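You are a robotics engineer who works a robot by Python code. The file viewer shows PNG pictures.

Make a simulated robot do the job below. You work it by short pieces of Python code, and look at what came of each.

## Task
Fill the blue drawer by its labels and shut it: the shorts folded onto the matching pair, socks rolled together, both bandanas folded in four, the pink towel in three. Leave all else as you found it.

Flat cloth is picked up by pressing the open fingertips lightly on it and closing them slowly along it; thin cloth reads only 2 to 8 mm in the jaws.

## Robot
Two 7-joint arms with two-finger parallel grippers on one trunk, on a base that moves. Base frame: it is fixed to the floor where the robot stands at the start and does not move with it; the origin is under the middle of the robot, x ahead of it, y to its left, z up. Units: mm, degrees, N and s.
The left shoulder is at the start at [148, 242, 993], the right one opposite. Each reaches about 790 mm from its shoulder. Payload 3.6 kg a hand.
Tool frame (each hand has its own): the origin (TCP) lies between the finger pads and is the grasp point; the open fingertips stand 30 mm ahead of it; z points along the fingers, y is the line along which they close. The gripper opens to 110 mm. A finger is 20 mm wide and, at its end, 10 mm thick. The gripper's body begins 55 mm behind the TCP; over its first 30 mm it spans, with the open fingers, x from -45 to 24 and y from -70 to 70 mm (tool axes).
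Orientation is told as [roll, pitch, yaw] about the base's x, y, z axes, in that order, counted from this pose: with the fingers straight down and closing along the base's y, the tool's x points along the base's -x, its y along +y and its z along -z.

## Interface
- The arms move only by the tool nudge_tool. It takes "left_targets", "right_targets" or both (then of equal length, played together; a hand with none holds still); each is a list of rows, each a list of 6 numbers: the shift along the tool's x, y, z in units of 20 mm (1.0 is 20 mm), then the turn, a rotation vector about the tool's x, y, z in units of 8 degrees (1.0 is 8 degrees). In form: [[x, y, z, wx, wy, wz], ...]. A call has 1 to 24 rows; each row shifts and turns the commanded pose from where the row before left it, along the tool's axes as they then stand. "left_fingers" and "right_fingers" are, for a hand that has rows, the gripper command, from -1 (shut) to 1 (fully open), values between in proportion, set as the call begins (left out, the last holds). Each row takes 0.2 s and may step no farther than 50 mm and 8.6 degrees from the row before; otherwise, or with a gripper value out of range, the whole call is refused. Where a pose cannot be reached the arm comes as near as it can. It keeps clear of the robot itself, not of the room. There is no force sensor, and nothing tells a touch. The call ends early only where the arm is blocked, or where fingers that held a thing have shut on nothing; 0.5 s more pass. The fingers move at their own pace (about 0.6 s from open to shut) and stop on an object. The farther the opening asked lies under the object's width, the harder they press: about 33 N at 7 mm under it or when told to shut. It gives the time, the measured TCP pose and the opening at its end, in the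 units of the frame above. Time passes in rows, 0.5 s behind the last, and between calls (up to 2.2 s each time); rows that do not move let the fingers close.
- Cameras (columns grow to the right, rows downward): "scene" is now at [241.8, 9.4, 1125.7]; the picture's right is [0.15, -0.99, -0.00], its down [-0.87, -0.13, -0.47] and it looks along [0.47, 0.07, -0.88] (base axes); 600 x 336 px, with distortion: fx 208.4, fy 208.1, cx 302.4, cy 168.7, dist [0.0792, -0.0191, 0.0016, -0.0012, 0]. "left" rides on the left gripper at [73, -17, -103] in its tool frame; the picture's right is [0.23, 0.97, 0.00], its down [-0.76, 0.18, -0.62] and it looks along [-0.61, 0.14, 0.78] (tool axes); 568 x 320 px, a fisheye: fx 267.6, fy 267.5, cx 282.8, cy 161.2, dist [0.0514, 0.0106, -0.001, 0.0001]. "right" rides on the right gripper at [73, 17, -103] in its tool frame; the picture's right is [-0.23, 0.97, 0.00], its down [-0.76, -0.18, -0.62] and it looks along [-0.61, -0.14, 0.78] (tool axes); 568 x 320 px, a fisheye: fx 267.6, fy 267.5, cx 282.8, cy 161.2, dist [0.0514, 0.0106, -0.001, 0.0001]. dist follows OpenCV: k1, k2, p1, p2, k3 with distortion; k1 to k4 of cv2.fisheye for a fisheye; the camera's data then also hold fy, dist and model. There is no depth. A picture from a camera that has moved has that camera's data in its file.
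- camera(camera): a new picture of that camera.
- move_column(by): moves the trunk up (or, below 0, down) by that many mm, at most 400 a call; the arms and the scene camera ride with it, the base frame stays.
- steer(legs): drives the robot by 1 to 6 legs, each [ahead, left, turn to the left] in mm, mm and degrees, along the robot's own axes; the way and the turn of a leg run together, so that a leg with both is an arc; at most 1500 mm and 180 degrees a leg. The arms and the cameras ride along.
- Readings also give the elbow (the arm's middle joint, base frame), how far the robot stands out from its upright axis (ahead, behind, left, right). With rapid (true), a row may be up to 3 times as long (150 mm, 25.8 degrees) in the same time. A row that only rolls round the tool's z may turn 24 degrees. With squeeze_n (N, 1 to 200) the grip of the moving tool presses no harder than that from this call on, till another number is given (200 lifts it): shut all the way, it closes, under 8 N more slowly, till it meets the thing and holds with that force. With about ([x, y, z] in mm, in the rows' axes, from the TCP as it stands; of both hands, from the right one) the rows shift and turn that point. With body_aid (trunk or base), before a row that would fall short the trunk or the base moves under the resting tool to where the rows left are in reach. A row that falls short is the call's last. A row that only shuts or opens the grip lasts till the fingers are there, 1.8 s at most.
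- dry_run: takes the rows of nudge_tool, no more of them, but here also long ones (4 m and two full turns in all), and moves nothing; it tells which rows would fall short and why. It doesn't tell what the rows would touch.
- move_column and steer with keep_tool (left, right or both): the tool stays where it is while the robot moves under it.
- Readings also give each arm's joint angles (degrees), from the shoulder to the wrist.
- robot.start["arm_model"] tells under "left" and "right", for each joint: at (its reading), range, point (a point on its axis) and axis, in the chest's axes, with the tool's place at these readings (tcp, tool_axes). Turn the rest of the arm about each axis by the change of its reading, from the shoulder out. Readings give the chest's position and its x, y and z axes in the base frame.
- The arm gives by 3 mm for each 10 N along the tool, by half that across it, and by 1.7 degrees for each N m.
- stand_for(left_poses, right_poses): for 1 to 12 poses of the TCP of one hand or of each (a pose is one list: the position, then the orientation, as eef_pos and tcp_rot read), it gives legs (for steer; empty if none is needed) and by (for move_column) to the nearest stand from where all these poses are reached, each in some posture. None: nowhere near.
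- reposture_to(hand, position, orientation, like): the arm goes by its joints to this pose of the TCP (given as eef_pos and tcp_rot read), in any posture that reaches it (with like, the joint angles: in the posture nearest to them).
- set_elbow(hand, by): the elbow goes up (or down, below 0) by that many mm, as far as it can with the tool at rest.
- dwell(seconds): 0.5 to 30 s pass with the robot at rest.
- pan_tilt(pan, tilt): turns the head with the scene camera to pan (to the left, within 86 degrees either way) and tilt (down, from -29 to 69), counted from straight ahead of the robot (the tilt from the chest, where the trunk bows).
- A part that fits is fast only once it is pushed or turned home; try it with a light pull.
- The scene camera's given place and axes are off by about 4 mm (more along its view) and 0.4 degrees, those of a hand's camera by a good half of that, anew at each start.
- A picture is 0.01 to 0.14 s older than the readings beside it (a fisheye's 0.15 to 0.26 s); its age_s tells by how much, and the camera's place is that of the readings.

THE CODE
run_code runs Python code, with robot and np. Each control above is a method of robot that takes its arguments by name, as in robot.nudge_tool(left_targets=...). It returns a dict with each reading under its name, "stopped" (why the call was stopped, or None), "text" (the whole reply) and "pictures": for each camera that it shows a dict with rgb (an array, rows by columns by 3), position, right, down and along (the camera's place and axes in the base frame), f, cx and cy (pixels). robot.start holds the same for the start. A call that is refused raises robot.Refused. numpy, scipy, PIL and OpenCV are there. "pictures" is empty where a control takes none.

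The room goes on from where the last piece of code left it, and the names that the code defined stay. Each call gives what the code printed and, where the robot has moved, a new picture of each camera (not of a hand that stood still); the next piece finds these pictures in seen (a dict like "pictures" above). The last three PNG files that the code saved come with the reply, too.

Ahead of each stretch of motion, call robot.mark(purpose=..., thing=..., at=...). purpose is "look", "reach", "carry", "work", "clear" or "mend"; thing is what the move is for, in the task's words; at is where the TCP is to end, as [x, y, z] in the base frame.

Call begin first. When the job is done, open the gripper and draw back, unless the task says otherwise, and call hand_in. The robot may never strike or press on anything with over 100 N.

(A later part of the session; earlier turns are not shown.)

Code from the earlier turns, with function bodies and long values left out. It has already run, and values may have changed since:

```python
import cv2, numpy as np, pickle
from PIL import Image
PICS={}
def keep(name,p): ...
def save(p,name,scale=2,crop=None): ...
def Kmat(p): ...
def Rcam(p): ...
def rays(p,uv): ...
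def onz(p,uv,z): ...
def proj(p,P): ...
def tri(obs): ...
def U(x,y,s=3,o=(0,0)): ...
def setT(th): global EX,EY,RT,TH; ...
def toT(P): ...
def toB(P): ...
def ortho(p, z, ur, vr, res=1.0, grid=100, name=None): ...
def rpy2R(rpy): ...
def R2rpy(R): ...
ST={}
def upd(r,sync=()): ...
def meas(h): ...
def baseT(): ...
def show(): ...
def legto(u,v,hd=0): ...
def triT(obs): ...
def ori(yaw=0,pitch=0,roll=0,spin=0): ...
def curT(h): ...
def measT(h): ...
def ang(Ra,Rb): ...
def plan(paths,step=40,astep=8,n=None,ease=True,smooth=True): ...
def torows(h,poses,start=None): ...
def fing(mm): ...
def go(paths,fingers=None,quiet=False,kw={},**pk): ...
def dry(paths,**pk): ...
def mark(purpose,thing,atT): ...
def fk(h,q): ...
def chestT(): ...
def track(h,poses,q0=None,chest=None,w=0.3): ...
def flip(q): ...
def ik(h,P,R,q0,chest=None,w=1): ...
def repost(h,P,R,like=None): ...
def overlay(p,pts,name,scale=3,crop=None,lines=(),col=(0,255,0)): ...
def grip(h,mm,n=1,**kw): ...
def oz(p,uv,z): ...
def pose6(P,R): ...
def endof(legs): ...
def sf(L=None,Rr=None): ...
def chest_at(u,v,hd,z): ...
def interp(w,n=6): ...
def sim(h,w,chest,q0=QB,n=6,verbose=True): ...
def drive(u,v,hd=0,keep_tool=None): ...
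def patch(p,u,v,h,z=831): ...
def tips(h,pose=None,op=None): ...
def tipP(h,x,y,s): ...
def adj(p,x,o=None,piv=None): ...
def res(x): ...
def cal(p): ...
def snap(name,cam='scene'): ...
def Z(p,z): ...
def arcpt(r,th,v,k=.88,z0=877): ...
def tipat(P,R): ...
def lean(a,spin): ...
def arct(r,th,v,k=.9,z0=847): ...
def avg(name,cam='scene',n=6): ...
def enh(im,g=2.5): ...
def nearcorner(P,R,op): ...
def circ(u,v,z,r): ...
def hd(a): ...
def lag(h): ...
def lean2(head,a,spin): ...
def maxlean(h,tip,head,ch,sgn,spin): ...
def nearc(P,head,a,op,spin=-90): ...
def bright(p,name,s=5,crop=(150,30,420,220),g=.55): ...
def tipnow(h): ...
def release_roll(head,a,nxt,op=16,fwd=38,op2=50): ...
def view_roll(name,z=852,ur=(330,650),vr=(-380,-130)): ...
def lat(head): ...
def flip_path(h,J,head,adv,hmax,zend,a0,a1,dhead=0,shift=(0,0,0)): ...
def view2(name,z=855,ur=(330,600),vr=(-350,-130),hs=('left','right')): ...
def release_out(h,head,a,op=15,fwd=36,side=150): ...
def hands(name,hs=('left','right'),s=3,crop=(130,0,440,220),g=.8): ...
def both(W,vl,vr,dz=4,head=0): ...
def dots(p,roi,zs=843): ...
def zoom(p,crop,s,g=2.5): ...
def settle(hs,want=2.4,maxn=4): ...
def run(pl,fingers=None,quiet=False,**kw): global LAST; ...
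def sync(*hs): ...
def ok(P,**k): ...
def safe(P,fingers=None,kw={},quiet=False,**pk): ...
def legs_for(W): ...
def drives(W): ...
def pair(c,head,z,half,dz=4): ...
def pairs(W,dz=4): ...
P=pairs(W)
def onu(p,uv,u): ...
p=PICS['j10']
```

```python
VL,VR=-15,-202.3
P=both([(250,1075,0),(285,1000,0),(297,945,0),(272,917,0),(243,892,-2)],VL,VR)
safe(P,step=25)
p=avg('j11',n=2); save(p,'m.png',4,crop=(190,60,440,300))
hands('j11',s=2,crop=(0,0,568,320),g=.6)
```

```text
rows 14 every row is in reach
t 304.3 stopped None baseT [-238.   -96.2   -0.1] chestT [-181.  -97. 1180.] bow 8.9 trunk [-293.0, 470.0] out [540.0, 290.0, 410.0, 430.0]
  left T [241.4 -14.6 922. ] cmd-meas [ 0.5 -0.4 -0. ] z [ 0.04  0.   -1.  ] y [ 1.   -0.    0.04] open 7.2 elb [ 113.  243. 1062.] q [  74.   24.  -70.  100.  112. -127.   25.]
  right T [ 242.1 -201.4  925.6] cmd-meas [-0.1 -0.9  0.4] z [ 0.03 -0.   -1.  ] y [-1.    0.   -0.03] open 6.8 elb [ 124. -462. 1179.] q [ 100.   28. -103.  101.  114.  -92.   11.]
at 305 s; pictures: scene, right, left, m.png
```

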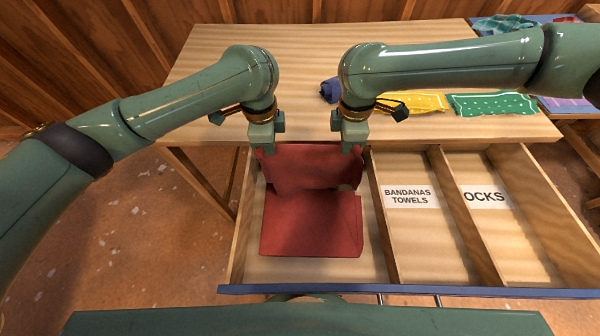

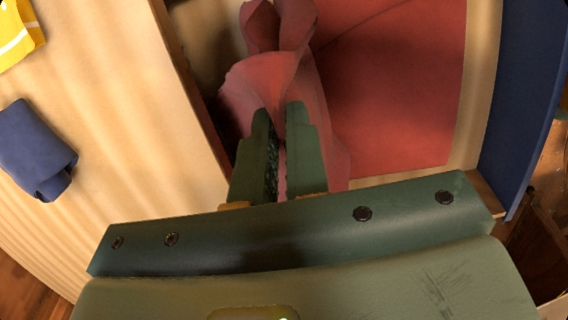

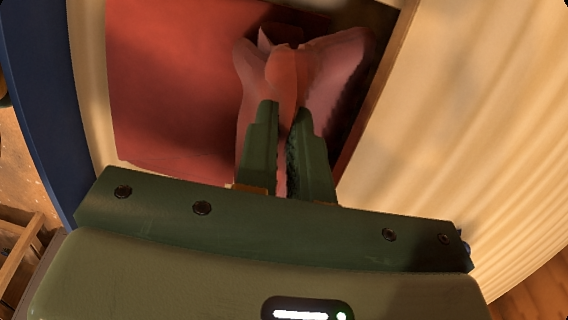

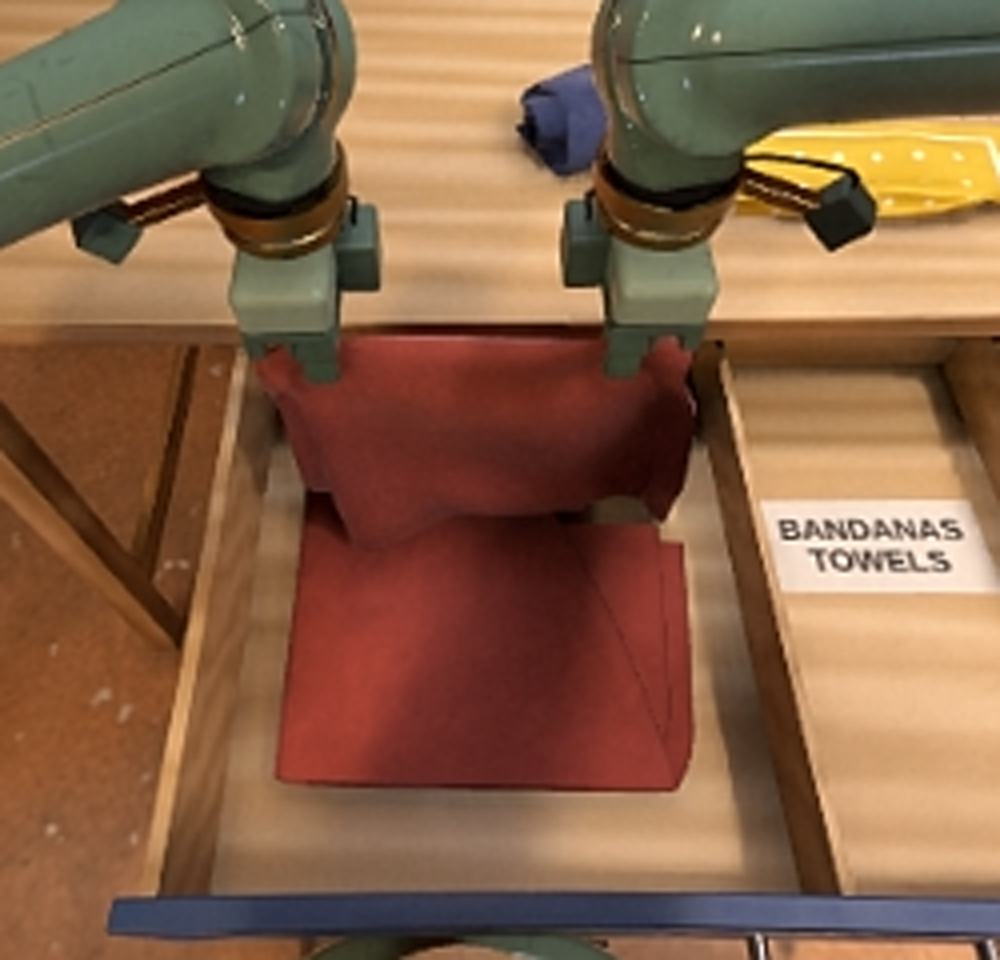

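```python
P=both([(190,882,-3),(140,845,-5),(90,785,-7)],VL,VR)
safe(P,step=20)
p=avg('j12',n=2); save(p,'m.png',4,crop=(190,60,440,300))
hands('j12',s=2,crop=(0,0,568,320),g=.6)
```

```text
rows 11 every row is in reach
t 307.6 stopped None baseT [-238.   -96.2   -0.1] chestT [-181.  -98. 1180.] bow 8.9 trunk [-293.0, 470.0] out [420.0, 290.0, 440.0, 440.0]
  left T [ 86.7 -14.1 815.2] cmd-meas [-0.3 -0.9 -0.4] z [ 0.12  0.   -0.99] y [0.99 0.   0.12] open 7.2 elb [ 46. 273. 980.] q [  54.   30.  -83.  126.   85. -122.   42.]
  right T [  86.  -201.3  818.4] cmd-meas [ 0.4 -1.   0.4] z [ 0.12  0.   -0.99] y [-0.99  0.   -0.12] open 6.8 elb [ 112. -470. 1106.] q [  87.   29. -116.  128.   80.  -89.   44.]
at 308 s; pictures: scene, right, left, m.png
```

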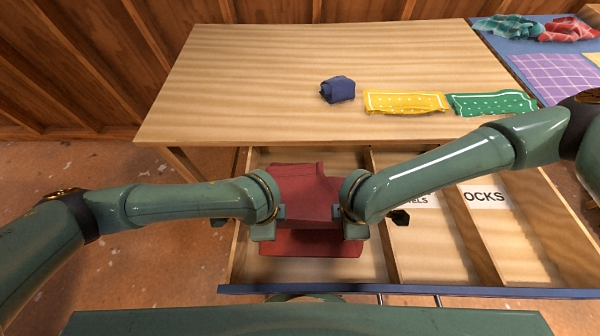

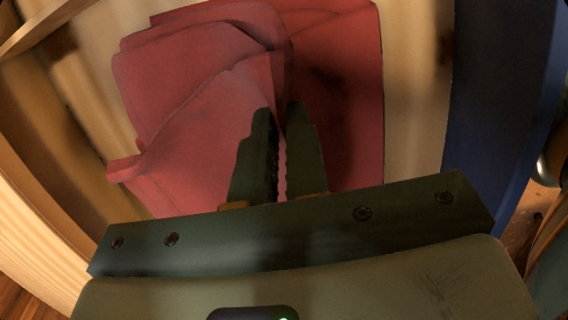

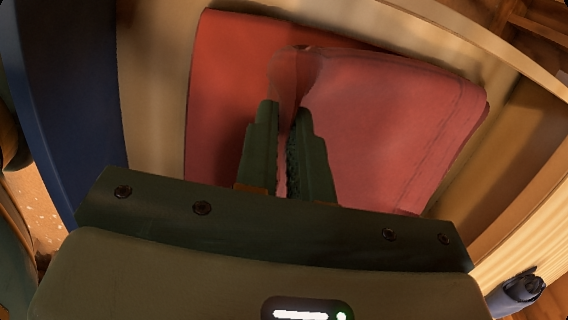

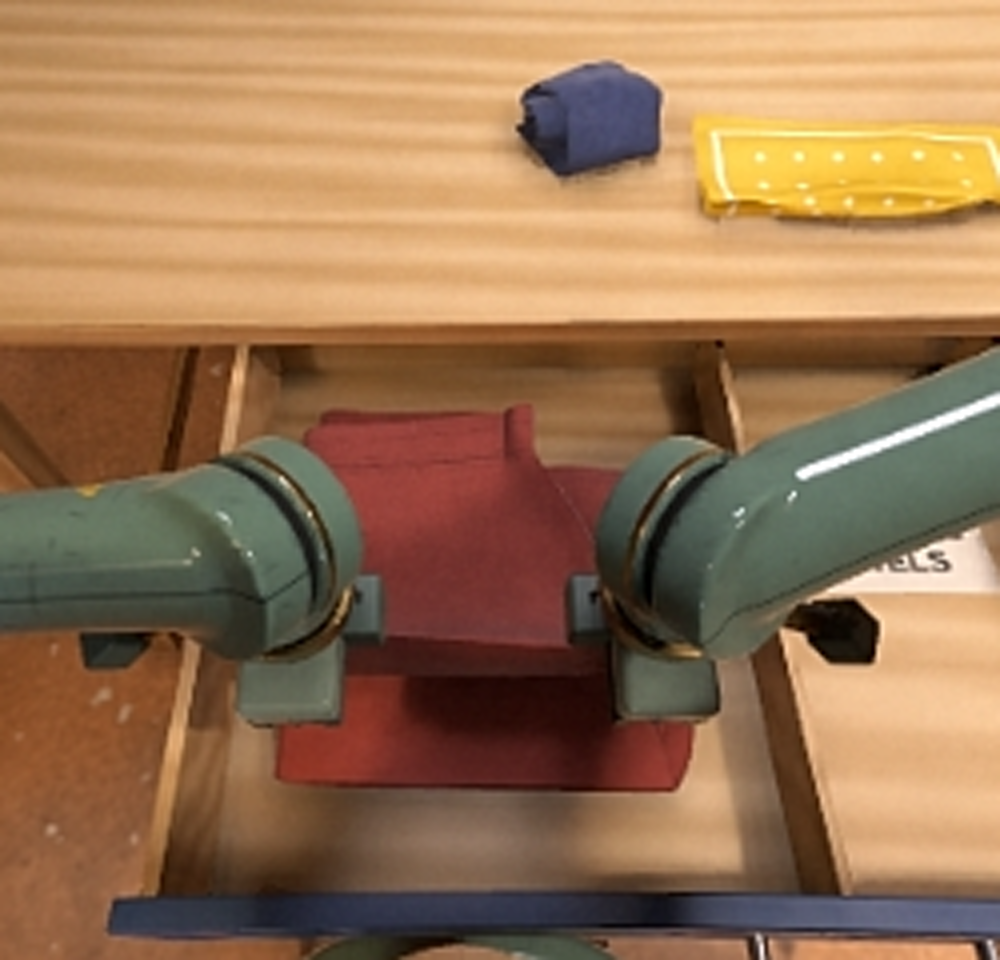

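```python
P=both([(60,765,-8),(40,740,-8)],VL+2,VR+2)
safe(P,step=15)
p=avg('j13',n=2); save(p,'m.png',4,crop=(190,60,440,300))
hands('j13',s=2,crop=(0,0,568,320),g=.6)
```

```text
rows 6 every row is in reach
t 309.2 stopped None baseT [-238.   -96.2   -0.1] chestT [-181.  -98. 1180.] bow 8.9 trunk [-293.0, 470.0] out [420.0, 290.0, 440.0, 420.0]
  left T [ 35.5 -12.6 769.7] cmd-meas [ 0.3 -0.4  0. ] z [ 0.14 -0.   -0.99] y [0.99 0.   0.14] open 7.2 elb [ 11. 277. 952.] q [  46.   31.  -89.  128.   70. -119.   43.]
  right T [  36.4 -199.2  773.7] cmd-meas [-0.6 -1.1  0. ] z [ 0.14 -0.   -0.99] y [-0.99  0.   -0.14] open 6.8 elb [ 104. -454. 1061.] q [  78.   26. -122.  129.   68.  -92.   54.]
at 309 s; pictures: scene, right, left, m.png
```

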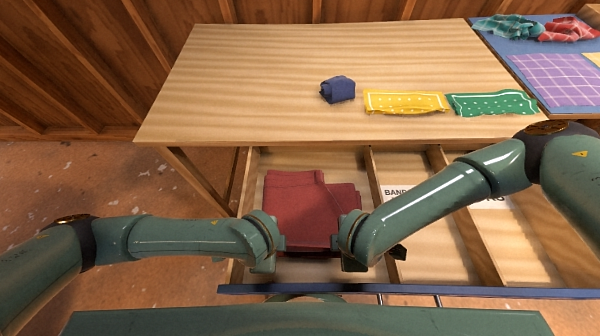

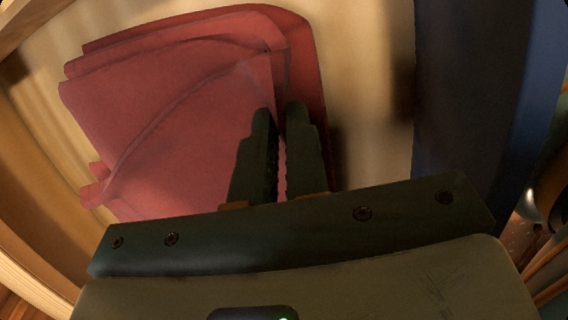

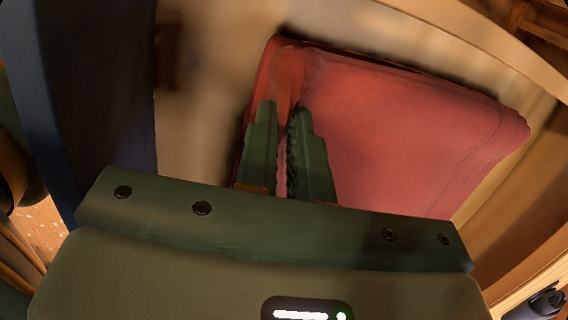

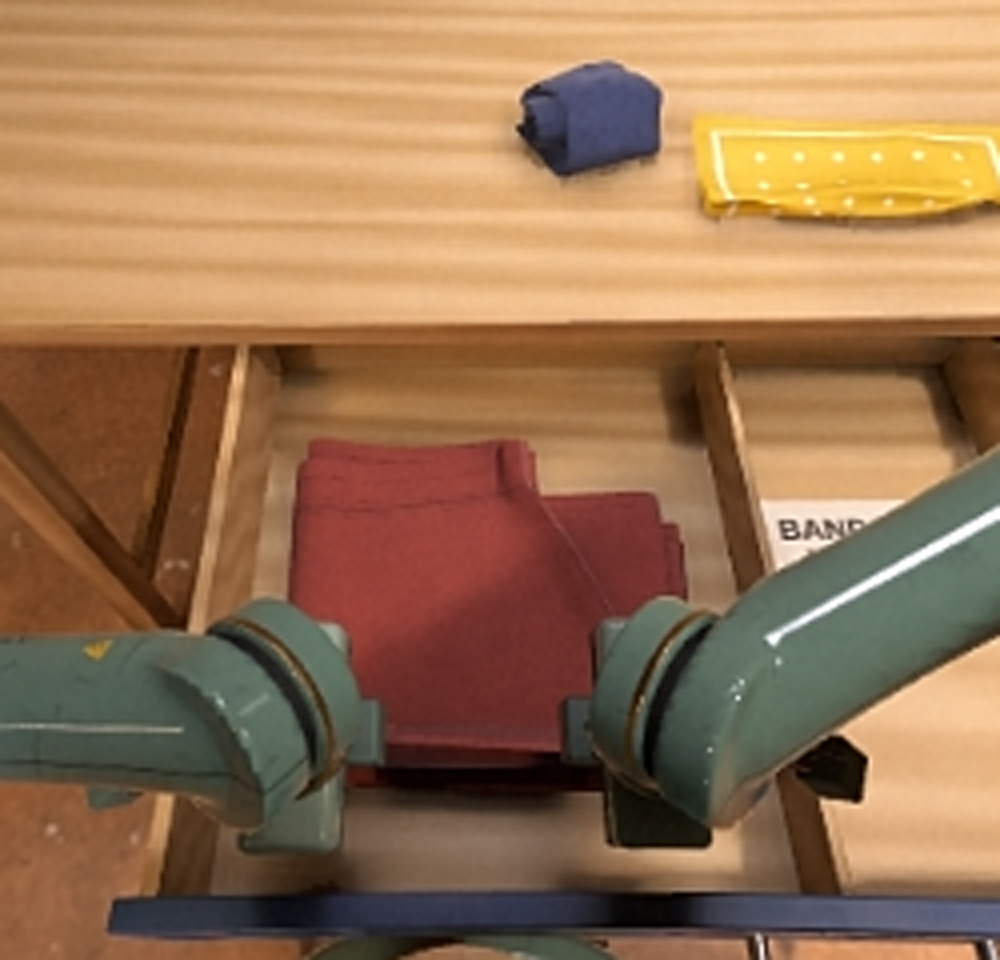

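```python
safe(both([(36,729,-8)],VL+2,VR+2),quiet=True)
mark('clear','shorts',(30,-13,860))
grip(('left','right'),30,n=2,squeeze_n=200,quiet=True)
safe(both([(18,738,-6),(12,770,-4),(25,830,0)],VL+2,VR+2),step=20)
p=avg('j14',n=2); save(p,'m.png',4,crop=(190,60,440,300))
hands('j14',s=2,crop=(0,0,568,320),g=.6)
```

```text
rows 1 every row is in reach
rows 7 every row is in reach
t 317.6 stopped None baseT [-238.1  -96.2   -0.1] chestT [-181.  -97. 1180.] bow 8.9 trunk [-293.0, 470.0] out [430.0, 290.0, 430.0, 430.0]
  left T [ 25.  -12.2 859.2] cmd-meas [-0.  -0.8  0.8] z [ 0. -0. -1.] y [1. 0. 0.] open 30.2 elb [ 63. 270. 997.] q [  60.   29.  -86.  137.  102. -130.   60.]
  right T [  24.7 -199.8  863.7] cmd-meas [ 0.3 -0.5  0.3] z [ 0.  0. -1.] y [-1. -0. -0.] open 29.9 elb [ 120. -462. 1127.] q [  91.   28. -114.  139.   92.  -93.   53.]
at 318 s; pictures: scene, right, left, m.png
```

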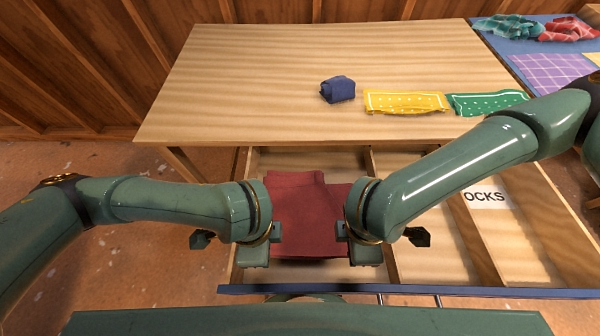

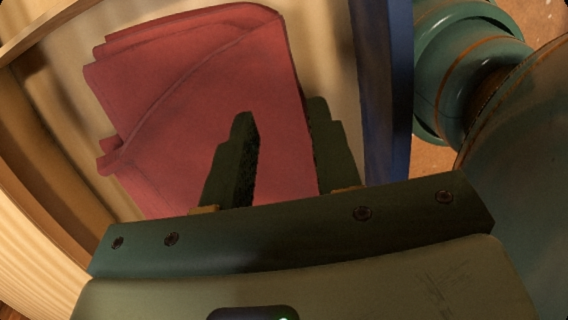

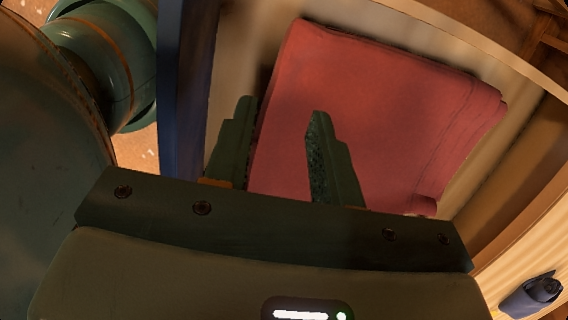

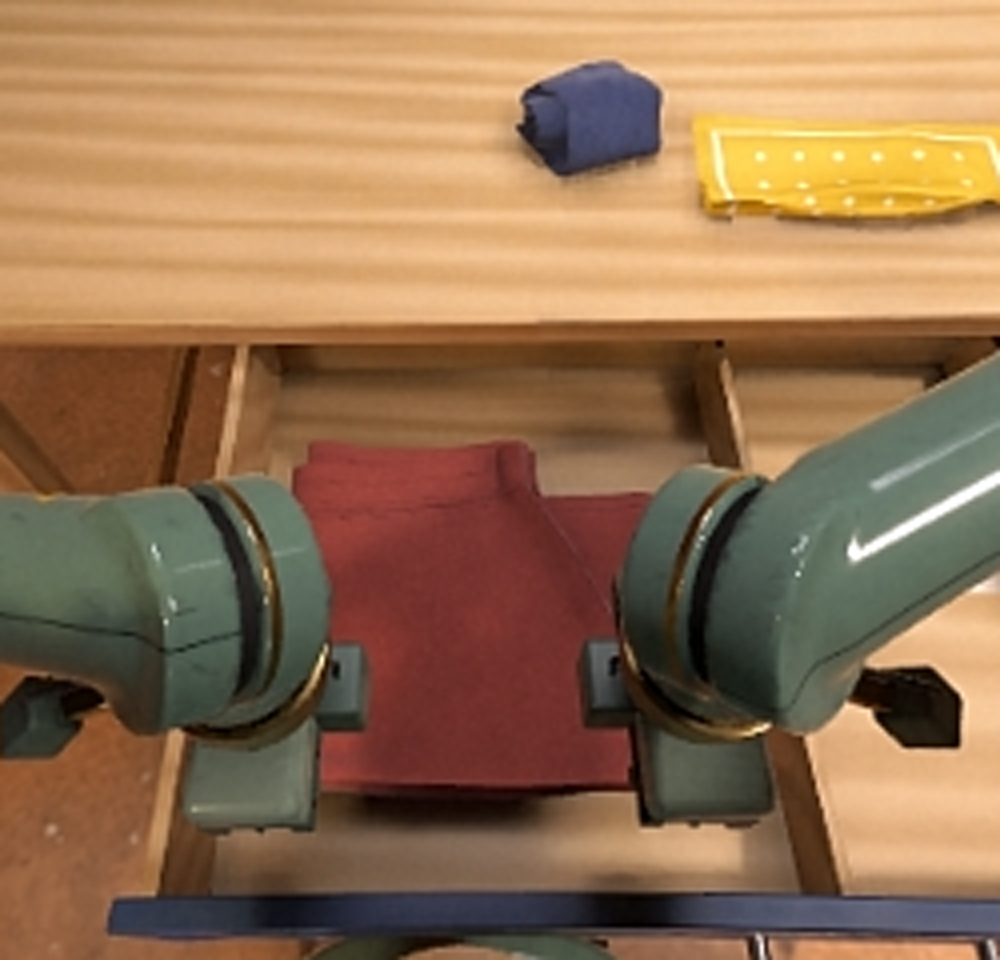

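```python
def around(k,P,r=40,s=6,g=.55):
    p=PICS[k]; c=proj(p,toB(np.array([P],float)))[0]; im=np.pad(p['rgb'],((r*2,r*2),(r*2,r*2),(0,0)))
    x,y=int(c[0])+2*r,int(c[1])+2*r
    if not(r<=x<im.shape[1]-r and r<=y<im.shape[0]-r): return np.zeros((2*r*s,2*r*s,3),np.uint8)
    a=(np.clip((im[y-r:y+r,x-r:x+r]/255.)**g,0,1)*255).astype(np.uint8); a=cv2.resize(a,None,fx=s,fy=s,interpolation=cv2.INTER_CUBIC)
    cv2.putText(a,k,(5,20),0,.6,(0,255,0),2); return a
ks=['j4','j9','j8_r','j11_r','j10_r','j14']
ims=[around(k,(530,-215,860),45,5) for k in ks]
save(np.concatenate([np.concatenate(ims[:3],1),np.concatenate(ims[3:],1)],0),'m.png',1)
ims=[(np.clip((ortho(PICS[k],858,(440,640),(-310,-110),.45,grid=25)/255.)**.6,0,1)*255).astype(np.uint8) for k in ['j9','j10_r','j10_l','j14','s100','j11_r']]
save(np.concatenate([np.concatenate(ims[:3],1),np.concatenate(ims[3:],1)],0),'o1.png',1)
for k in ['j9','j10_r','j10_l','j14','s100','j11_r']: print(k,toT(PICS[k]['position']).round(0))
```

```text
j9 [ 244.  281. 1322.]
j10_r [ 143. -279. 1274.]
j10_l [ 147.   55. 1270.]
j14 [ -83.  -97. 1322.]
s100 [ 222. -668. 1324.]
j11_r [ 221. -275. 1028.]
at 318 s; pictures: m.png, o1.png
```

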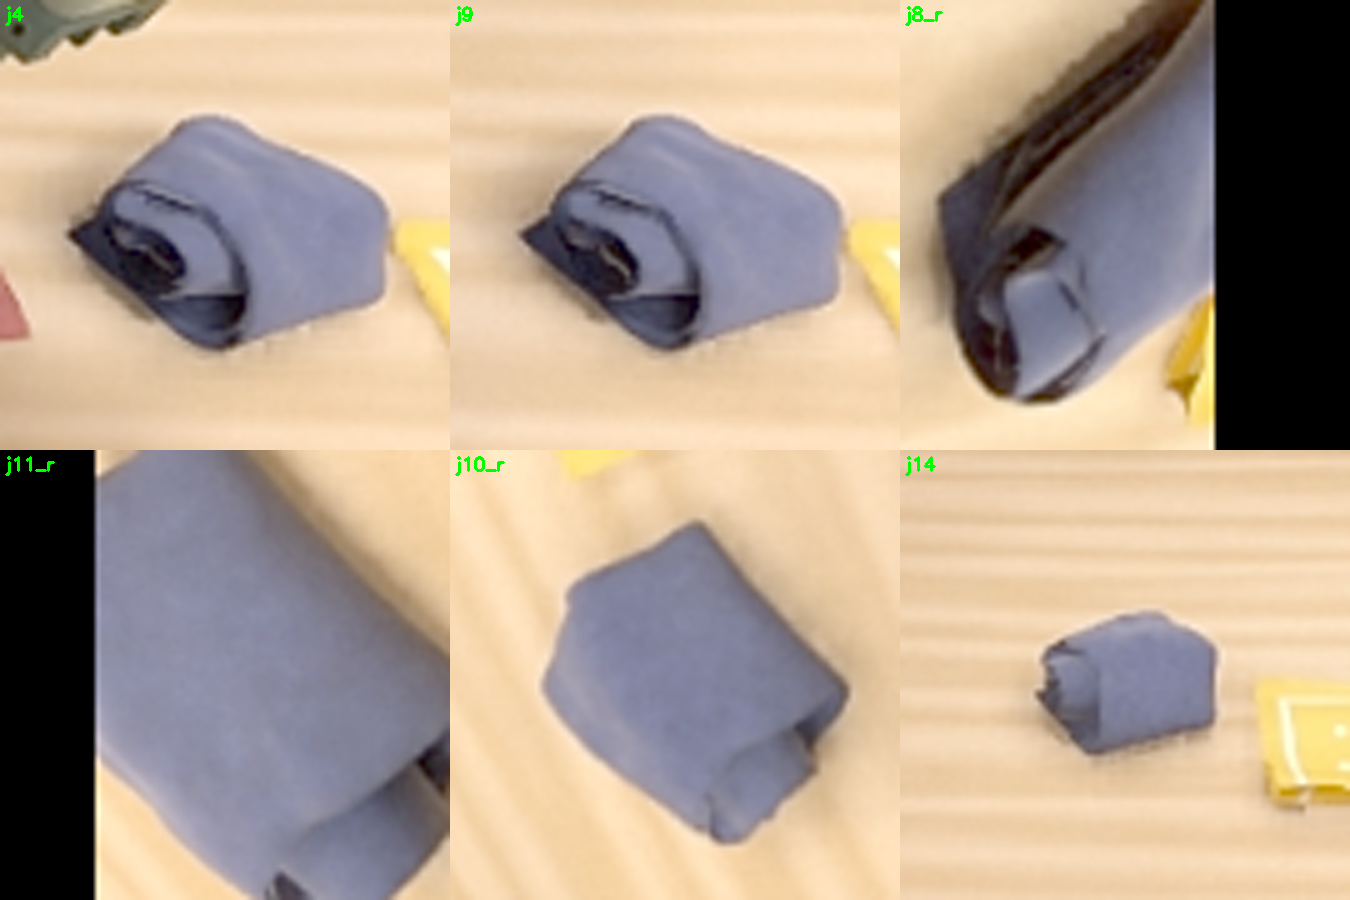

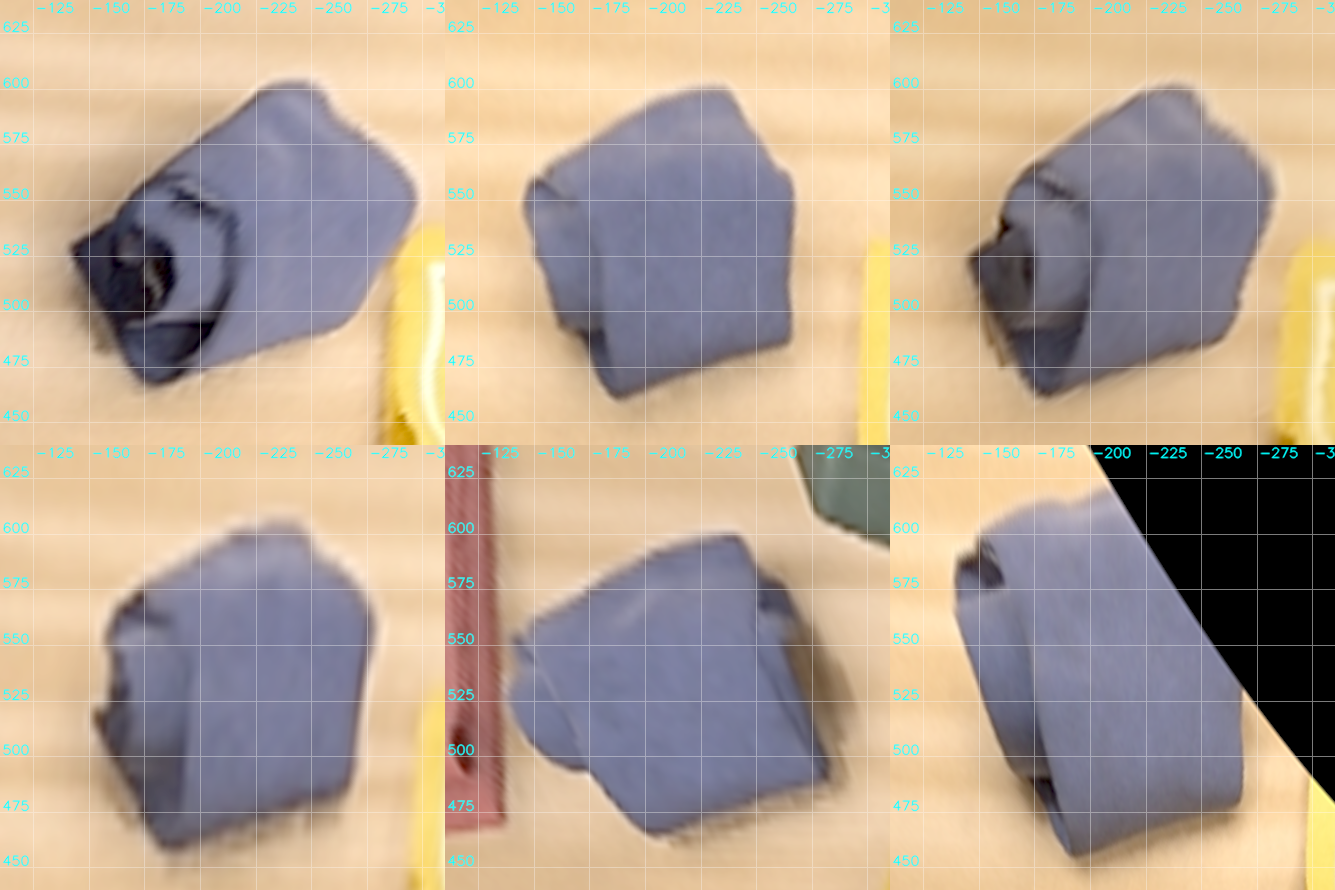

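```python
a=ortho(PICS['c1'],842,(380,1100),(-2000,-800),1.0,grid=100); b=ortho(PICS['s100'],842,(380,1100),(-2000,-800),1.0,grid=100)
save(np.concatenate([a,b],0),'o1.png',1)
```

```text
at 318 s; pictures: o1.png
```

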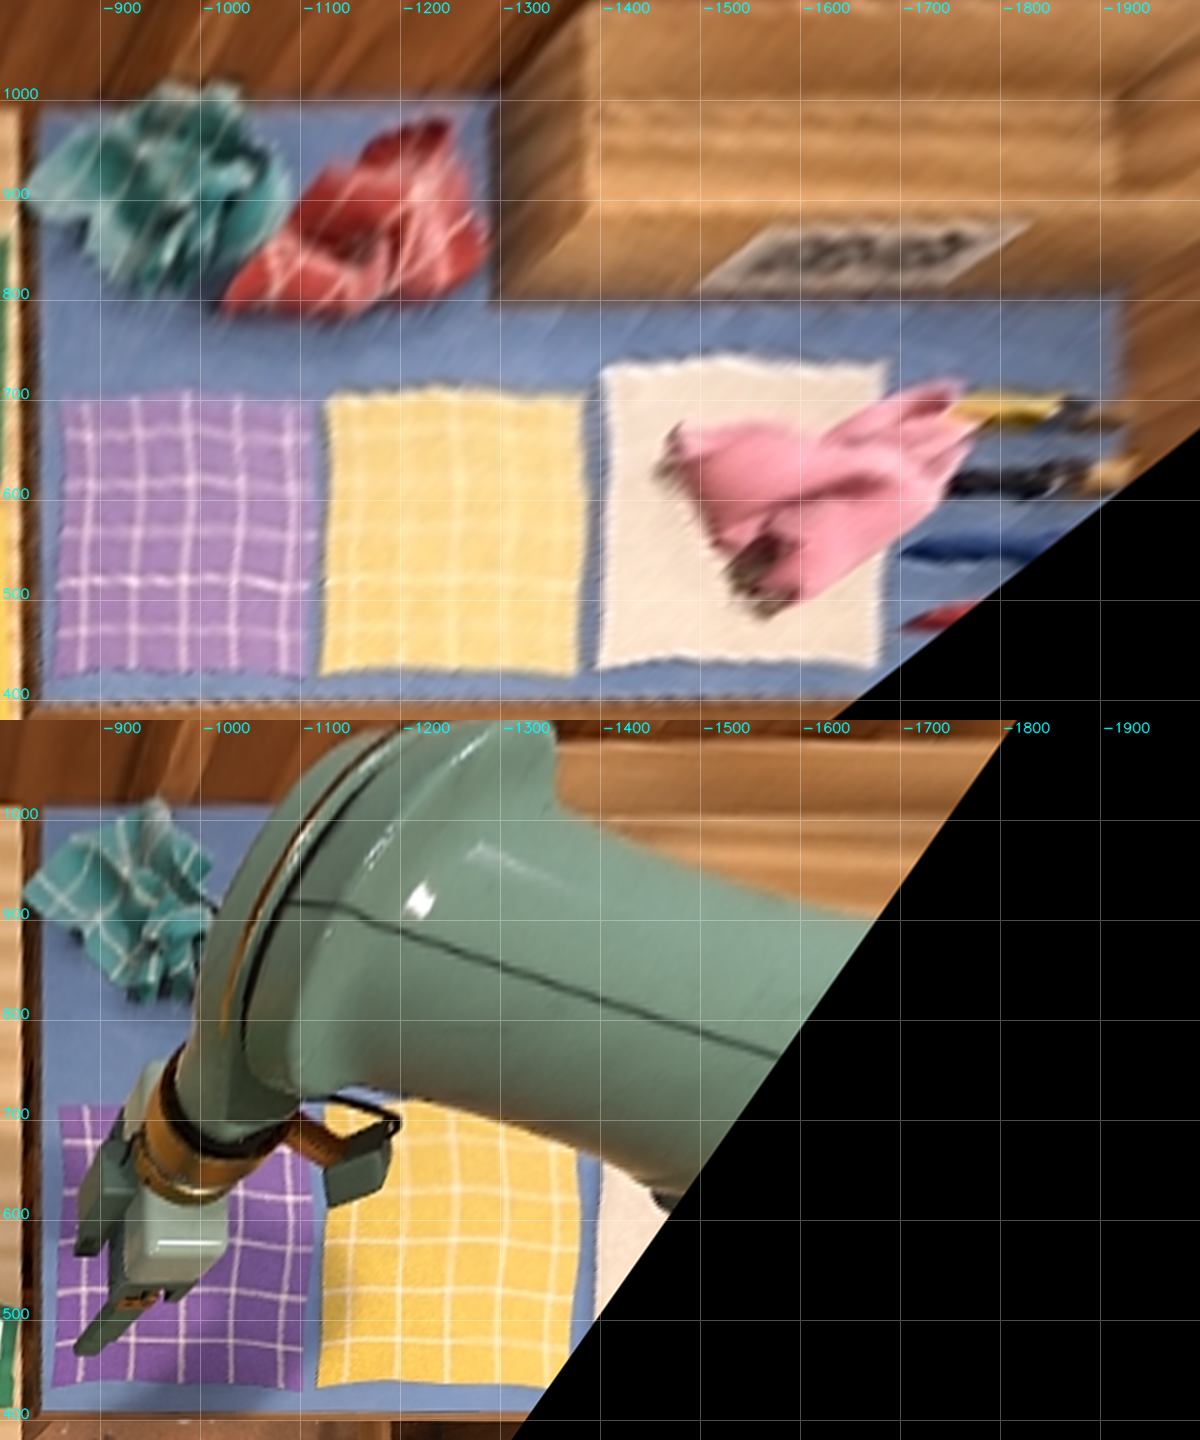

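```python
ch=chest_at(-228,-125,35,1180)
Rs=ori(22,0,0,-90)
o=sim('right',[((46,-60,864),ori(35,0,0,-90)),((250,-130,960),ori(30,0,0,-90)),((522,-205,950),Rs),((522,-205,876),Rs),((522,-205,990),Rs),((200,-646,950),ori(0,0,0,-90)),((170,-646,725),ori(0,0,0,-90)),((170,-646,900),ori(0,0,0,-90)),((478,-430,930),ori(-90,0,0,-90)),((478,-430,875),ori(-90,0,0,-90))],ch,q0=ST['right_joint angles'])
```

```text
right [  82.   31. -105.  140.   95. -105.   55.] err 0.0 0.0 elb [ 272. -238. 1085.]
    right [  94.   67.  -90.  129.  119. -106.   10.] err 0.0 0.0 elb [ 254. -419. 1164.]
    right [  90.   55.  -80.   58.  119. -108.  -40.] err 0.0 0.0 elb [ 276. -358. 1148.]
    right [ 79.  52. -74.  53. 110. -99. -46.] err 0.0 0.0 elb [ 273. -346. 1109.]
    right [  90.   55.  -72.   59.  120. -119.  -34.] err 0.0 0.0 elb [ 277. -357. 1153.]
    right [ 82. 139. -98.  99. 124. -82. -74.] err 0.0 0.0 elb [ -65. -583. 1237.]
    right [ 111.  130. -143.   82.  102.  -54.  -85.] err 0.0 0.0 elb [ -29. -585. 1116.]
    right [  79.  139. -108.  101.  119.  -67.  -80.] err 0.0 0.0 elb [ -68. -581. 1242.]
    right [  47.   82.  -40.   69.  117. -104.   52.] err 0.0 0.0 elb [ 197. -496. 1141.]
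    right [ 42.  78. -41.  65. 113. -95.  46.] err 0.0 0.0 elb [ 200. -488. 1120.]
at 318 s; pictures: none, as the robot has not moved
```

```python
mark('reach','socks',(522,-205,876))
drive(-226,-130,33)
upd(robot.pan_tilt(pan=-48,tilt=50),('left','right'))
p=avg('k1',n=4); save(p,'m.png',2); Image.fromarray(enh(ortho(p,850,(380,640),(-850,-100),.6,grid=50),1.5)).save('o1.png')
```

```text
t 319.7 stopped None baseT [-227.3 -128.7   32.4] chestT [-178. -101. 1180.] bow 8.9 trunk [-293.0, 470.0] out [430.0, 300.0, 430.0, 430.0]
  left T [-50.9  82.8 859.5] cmd-meas [0. 0. 0.] z [ 0.  0. -1.] y [0.84 0.54 0.  ] open 30.2 elb [-173.  341.  998.] q [  60.   29.  -86.  138.  102. -130.   60.]
  right T [ 50.6 -74.7 864.3] cmd-meas [0. 0. 0.] z [ 0.  0. -1.] y [-0.84 -0.54 -0.  ] open 29.9 elb [ 274. -243. 1128.] q [  92.   28. -114.  139.   92.  -93.   53.]
at 321 s; pictures: scene, right, left, m.png, o1.png
```

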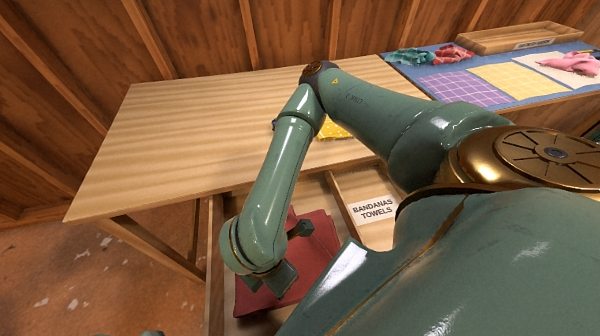

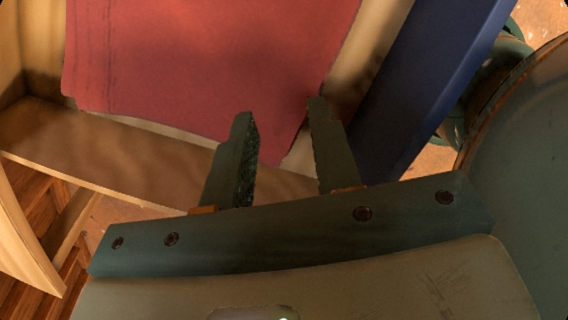

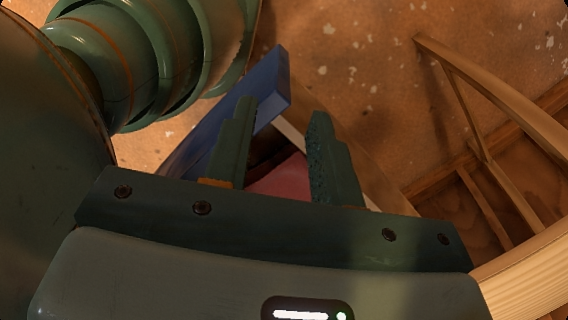

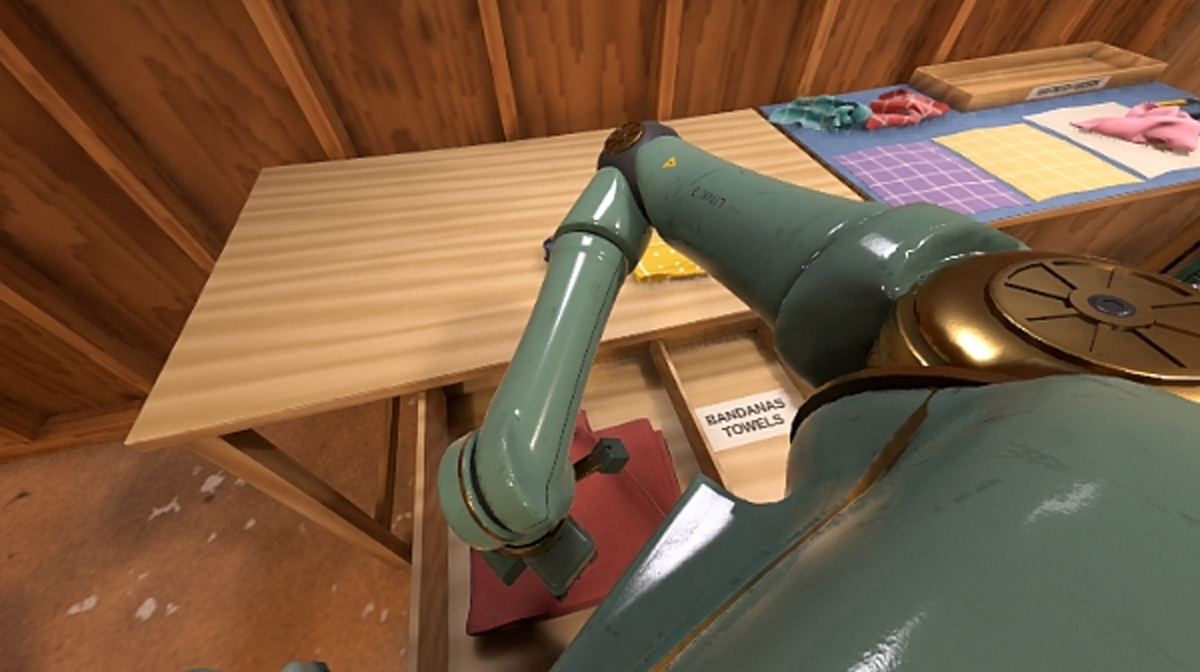

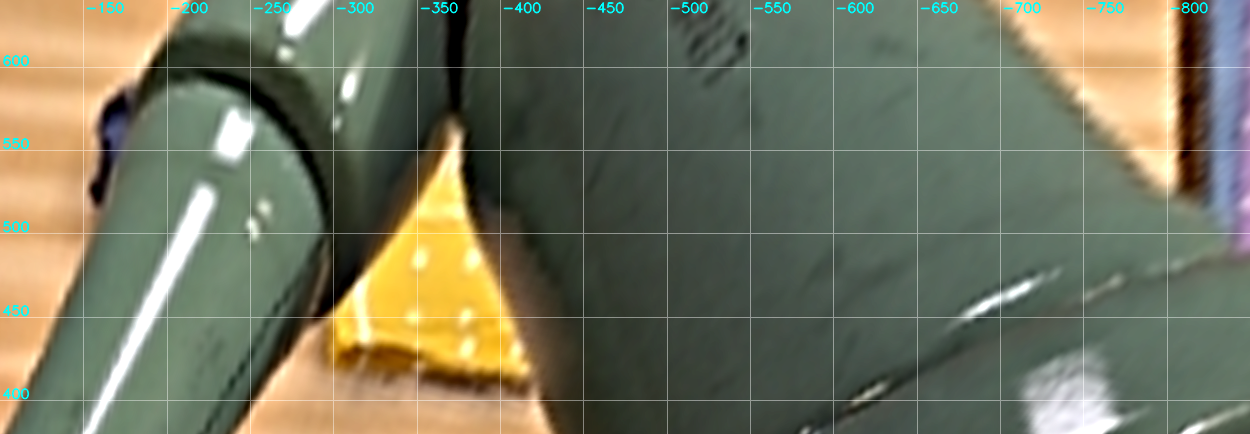

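```python
S0=np.array([523,-206.])
P={'right':[((280,-135,950),ori(28,0,0,-90)),((490,-197,955),Rs),(Z(S0,930),Rs)],'left':[((-55,130,910),None),((-62,200,960),None),((-65,225,975),None)]}
safe(P,{'right':110})
r=snap('k2_r','right'); bright(r,'m.png',3,(60,0,500,260),.6)
```

```text
rows 14 every row is in reach
t 324.5 stopped None baseT [-227.3 -128.7   32.3] chestT [-178. -101. 1180.] bow 8.9 trunk [-293.0, 470.0] out [660.0, 300.0, 560.0, 560.0]
  left T [-65.1 224.4 975.6] cmd-meas [ 0.1  0.6 -0.6] z [ 0. -0. -1.] y [0.84 0.55 0.  ] open 30.2 elb [-273.  419. 1111.] q [  75.   57.  -67.  142.  130. -127.   37.]
  right T [ 522.6 -206.3  930.2] cmd-meas [ 0.4  0.3 -0.2] z [-0.  0. -1.] y [-0.93 -0.38  0.  ] open 110.2 elb [ 276. -353. 1161.] q [ 96.  49. -97.  53. 124. -98. -46.]
at 324 s; pictures: scene, right, left, m.png
```

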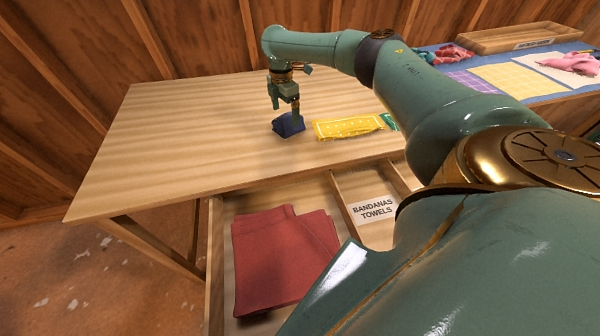

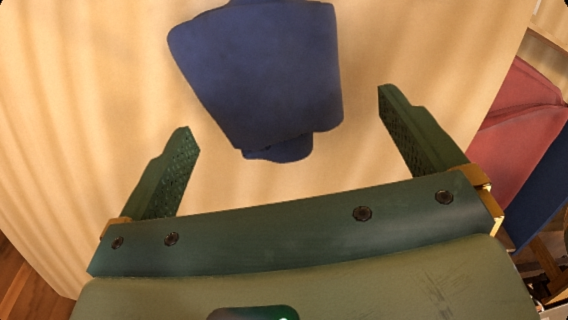

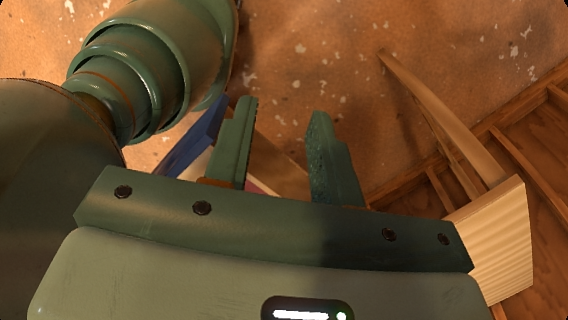

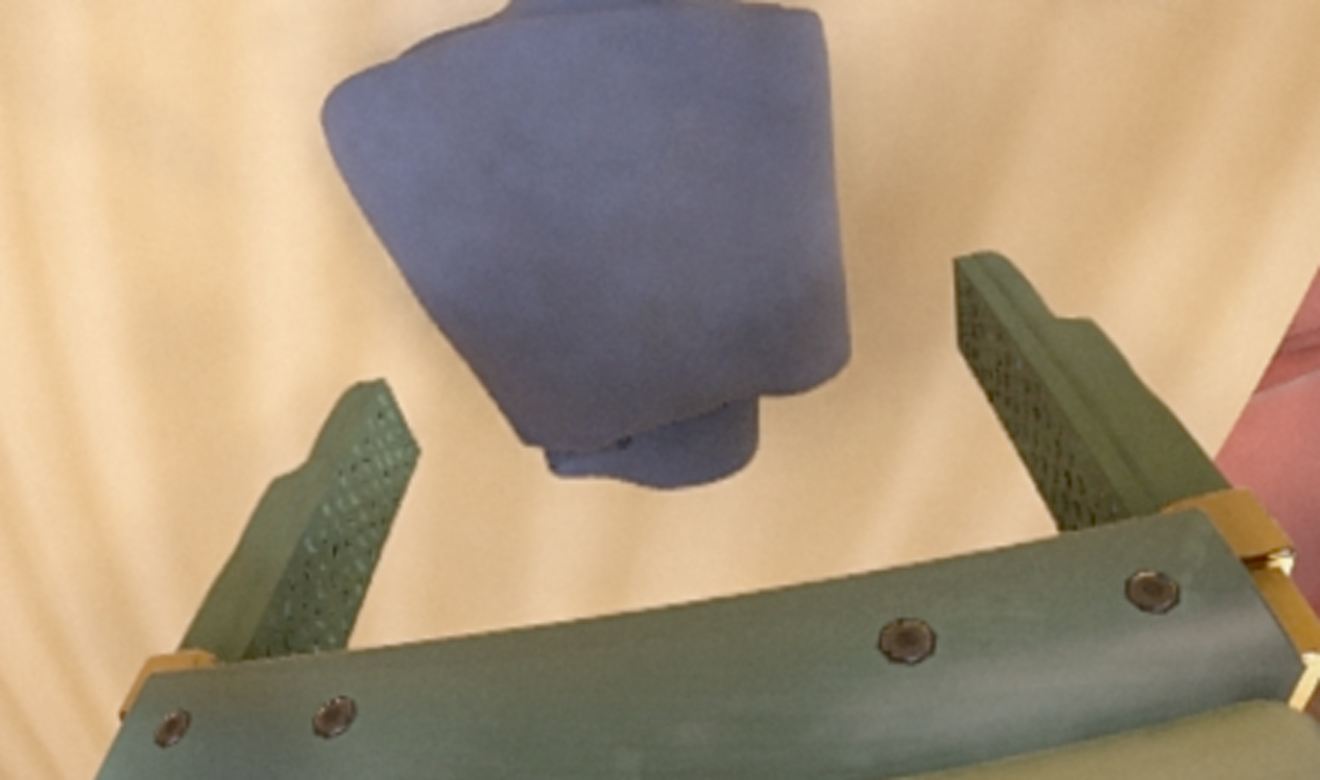

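```python
def foot(c,R,op,z):
    L=[]
    for s in(1,-1):
        L.append([Z((np.r_[c[:2],0]+a*R[:,0]+s*b*R[:,1])[:2],z) for a,b in[(-10,op/2),(10,op/2),(10,op/2+10),(-10,op/2+10),(-10,op/2)]])
    return L
def orthoL(p,z,ur,vr,res,lines,grid=25,g=.6):
    im=(np.clip((ortho(p,z,ur,vr,res,grid=grid)/255.)**g,0,1)*255).astype(np.uint8)
    for L in lines: cv2.polylines(im,[np.array([[(vr[1]-q[1])/res,(ur[1]-q[0])/res] for q in L]).round().astype(np.int32)],False,(255,0,0),1,cv2.LINE_AA)
    return im
p=avg('k2',n=3)
save(np.concatenate([orthoL(PICS['k2_r'],z,(440,620),(-300,-120),.4,foot(S0,Rs,110,z)) for z in (850,862,872)],1),'o1.png',1)
save(p,'m.png',5,crop=(220,90,420,320))
```

```text
at 324 s; pictures: o1.png, m.png
```

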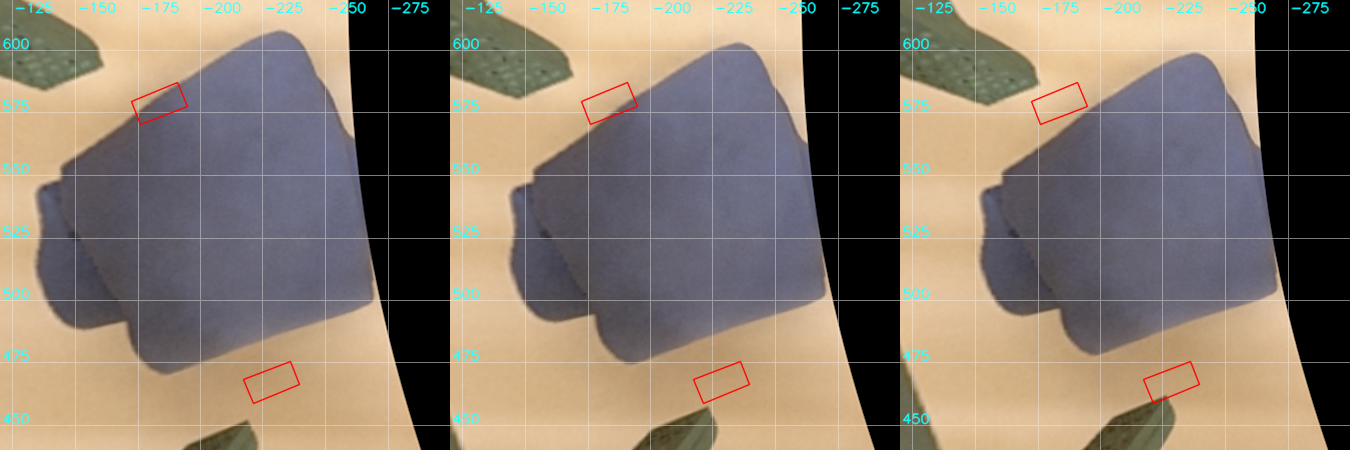

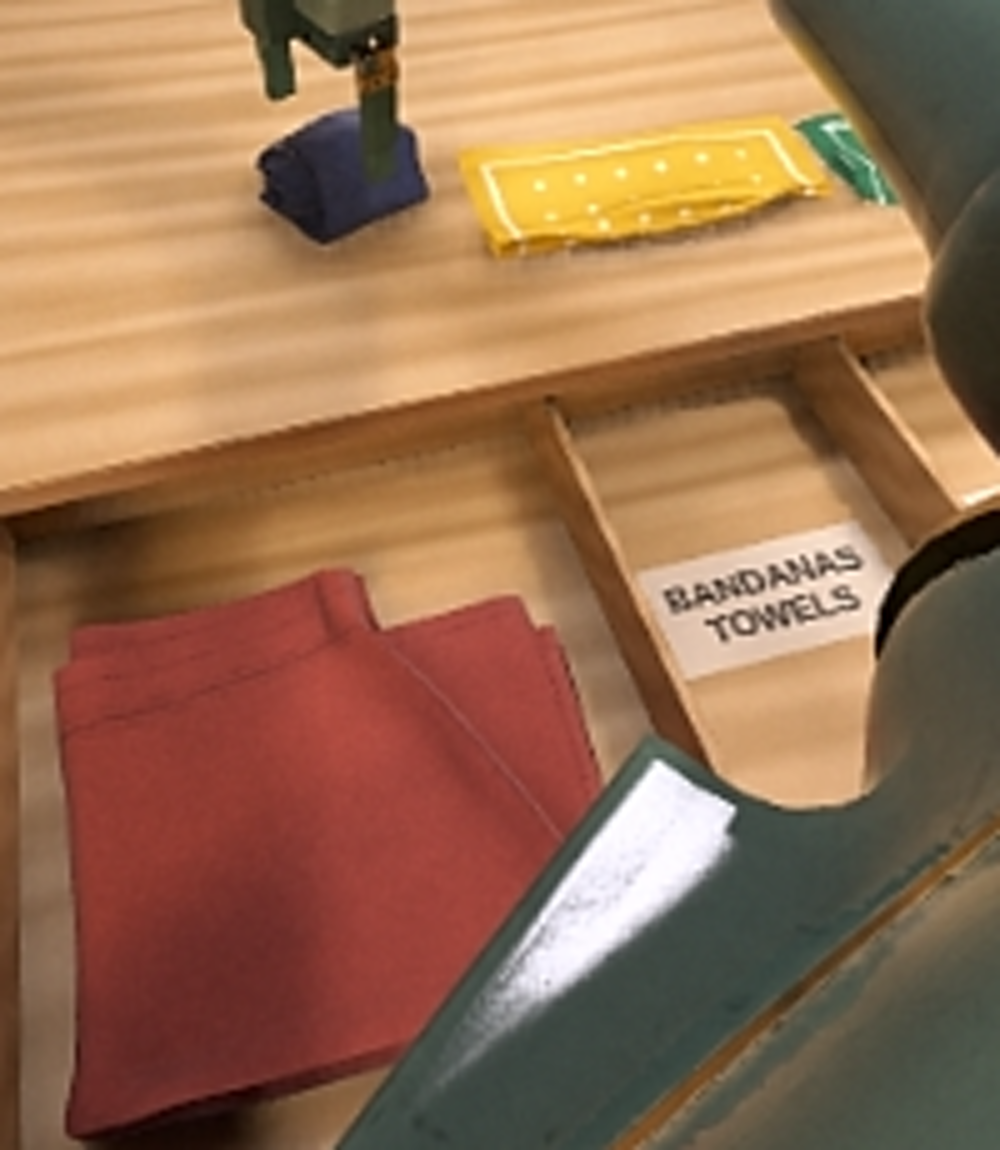

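```python
S1=np.array([533,-208.]); Rs=ori(25,0,0,-90)
mark('reach','socks',Z(S1,876))
safe({'right':[(Z(S1,912),Rs),(Z(S1,876.5),Rs)]},step=15,quiet=True); print(lag('right'))
r=snap('k3a_r','right')
grip('right',52,n=3,squeeze_n=8)
r2=snap('k3_r','right')
save(np.concatenate([(np.clip((x['rgb'][0:240,60:500]/255.)**.55,0,1)*255).astype(np.uint8) for x in (r,r2)],0),'m.png',2.5)
p=avg('k3',n=3); bright(p,'m2.png',8,(240,80,340,160))
```

```text
rows 5 every row is in reach
0.5
t 331.0 stopped None baseT [-227.3 -128.7   32.4] chestT [-178. -101. 1180.] bow 8.9 trunk [-293.0, 470.0] out [660.0, 300.0, 560.0, 570.0]
  left T [-64.7 224.6 975.1] cmd-meas [-0.3  0.4 -0.1] z [ 0.  0. -1.] y [0.84 0.55 0.  ] open 30.2 elb [-273.  419. 1111.] q [  75.   57.  -67.  142.  130. -127.   37.]
  right T [ 532.9 -207.5  876.7] cmd-meas [ 0.1 -0.5 -0.2] z [-0. -0. -1.] y [-0.91 -0.42  0.  ] open 51.5 elb [ 277. -326. 1135.] q [ 90.  43. -98.  42. 123. -91. -57.]
at 331 s; pictures: scene, right, m.png, m2.png
```

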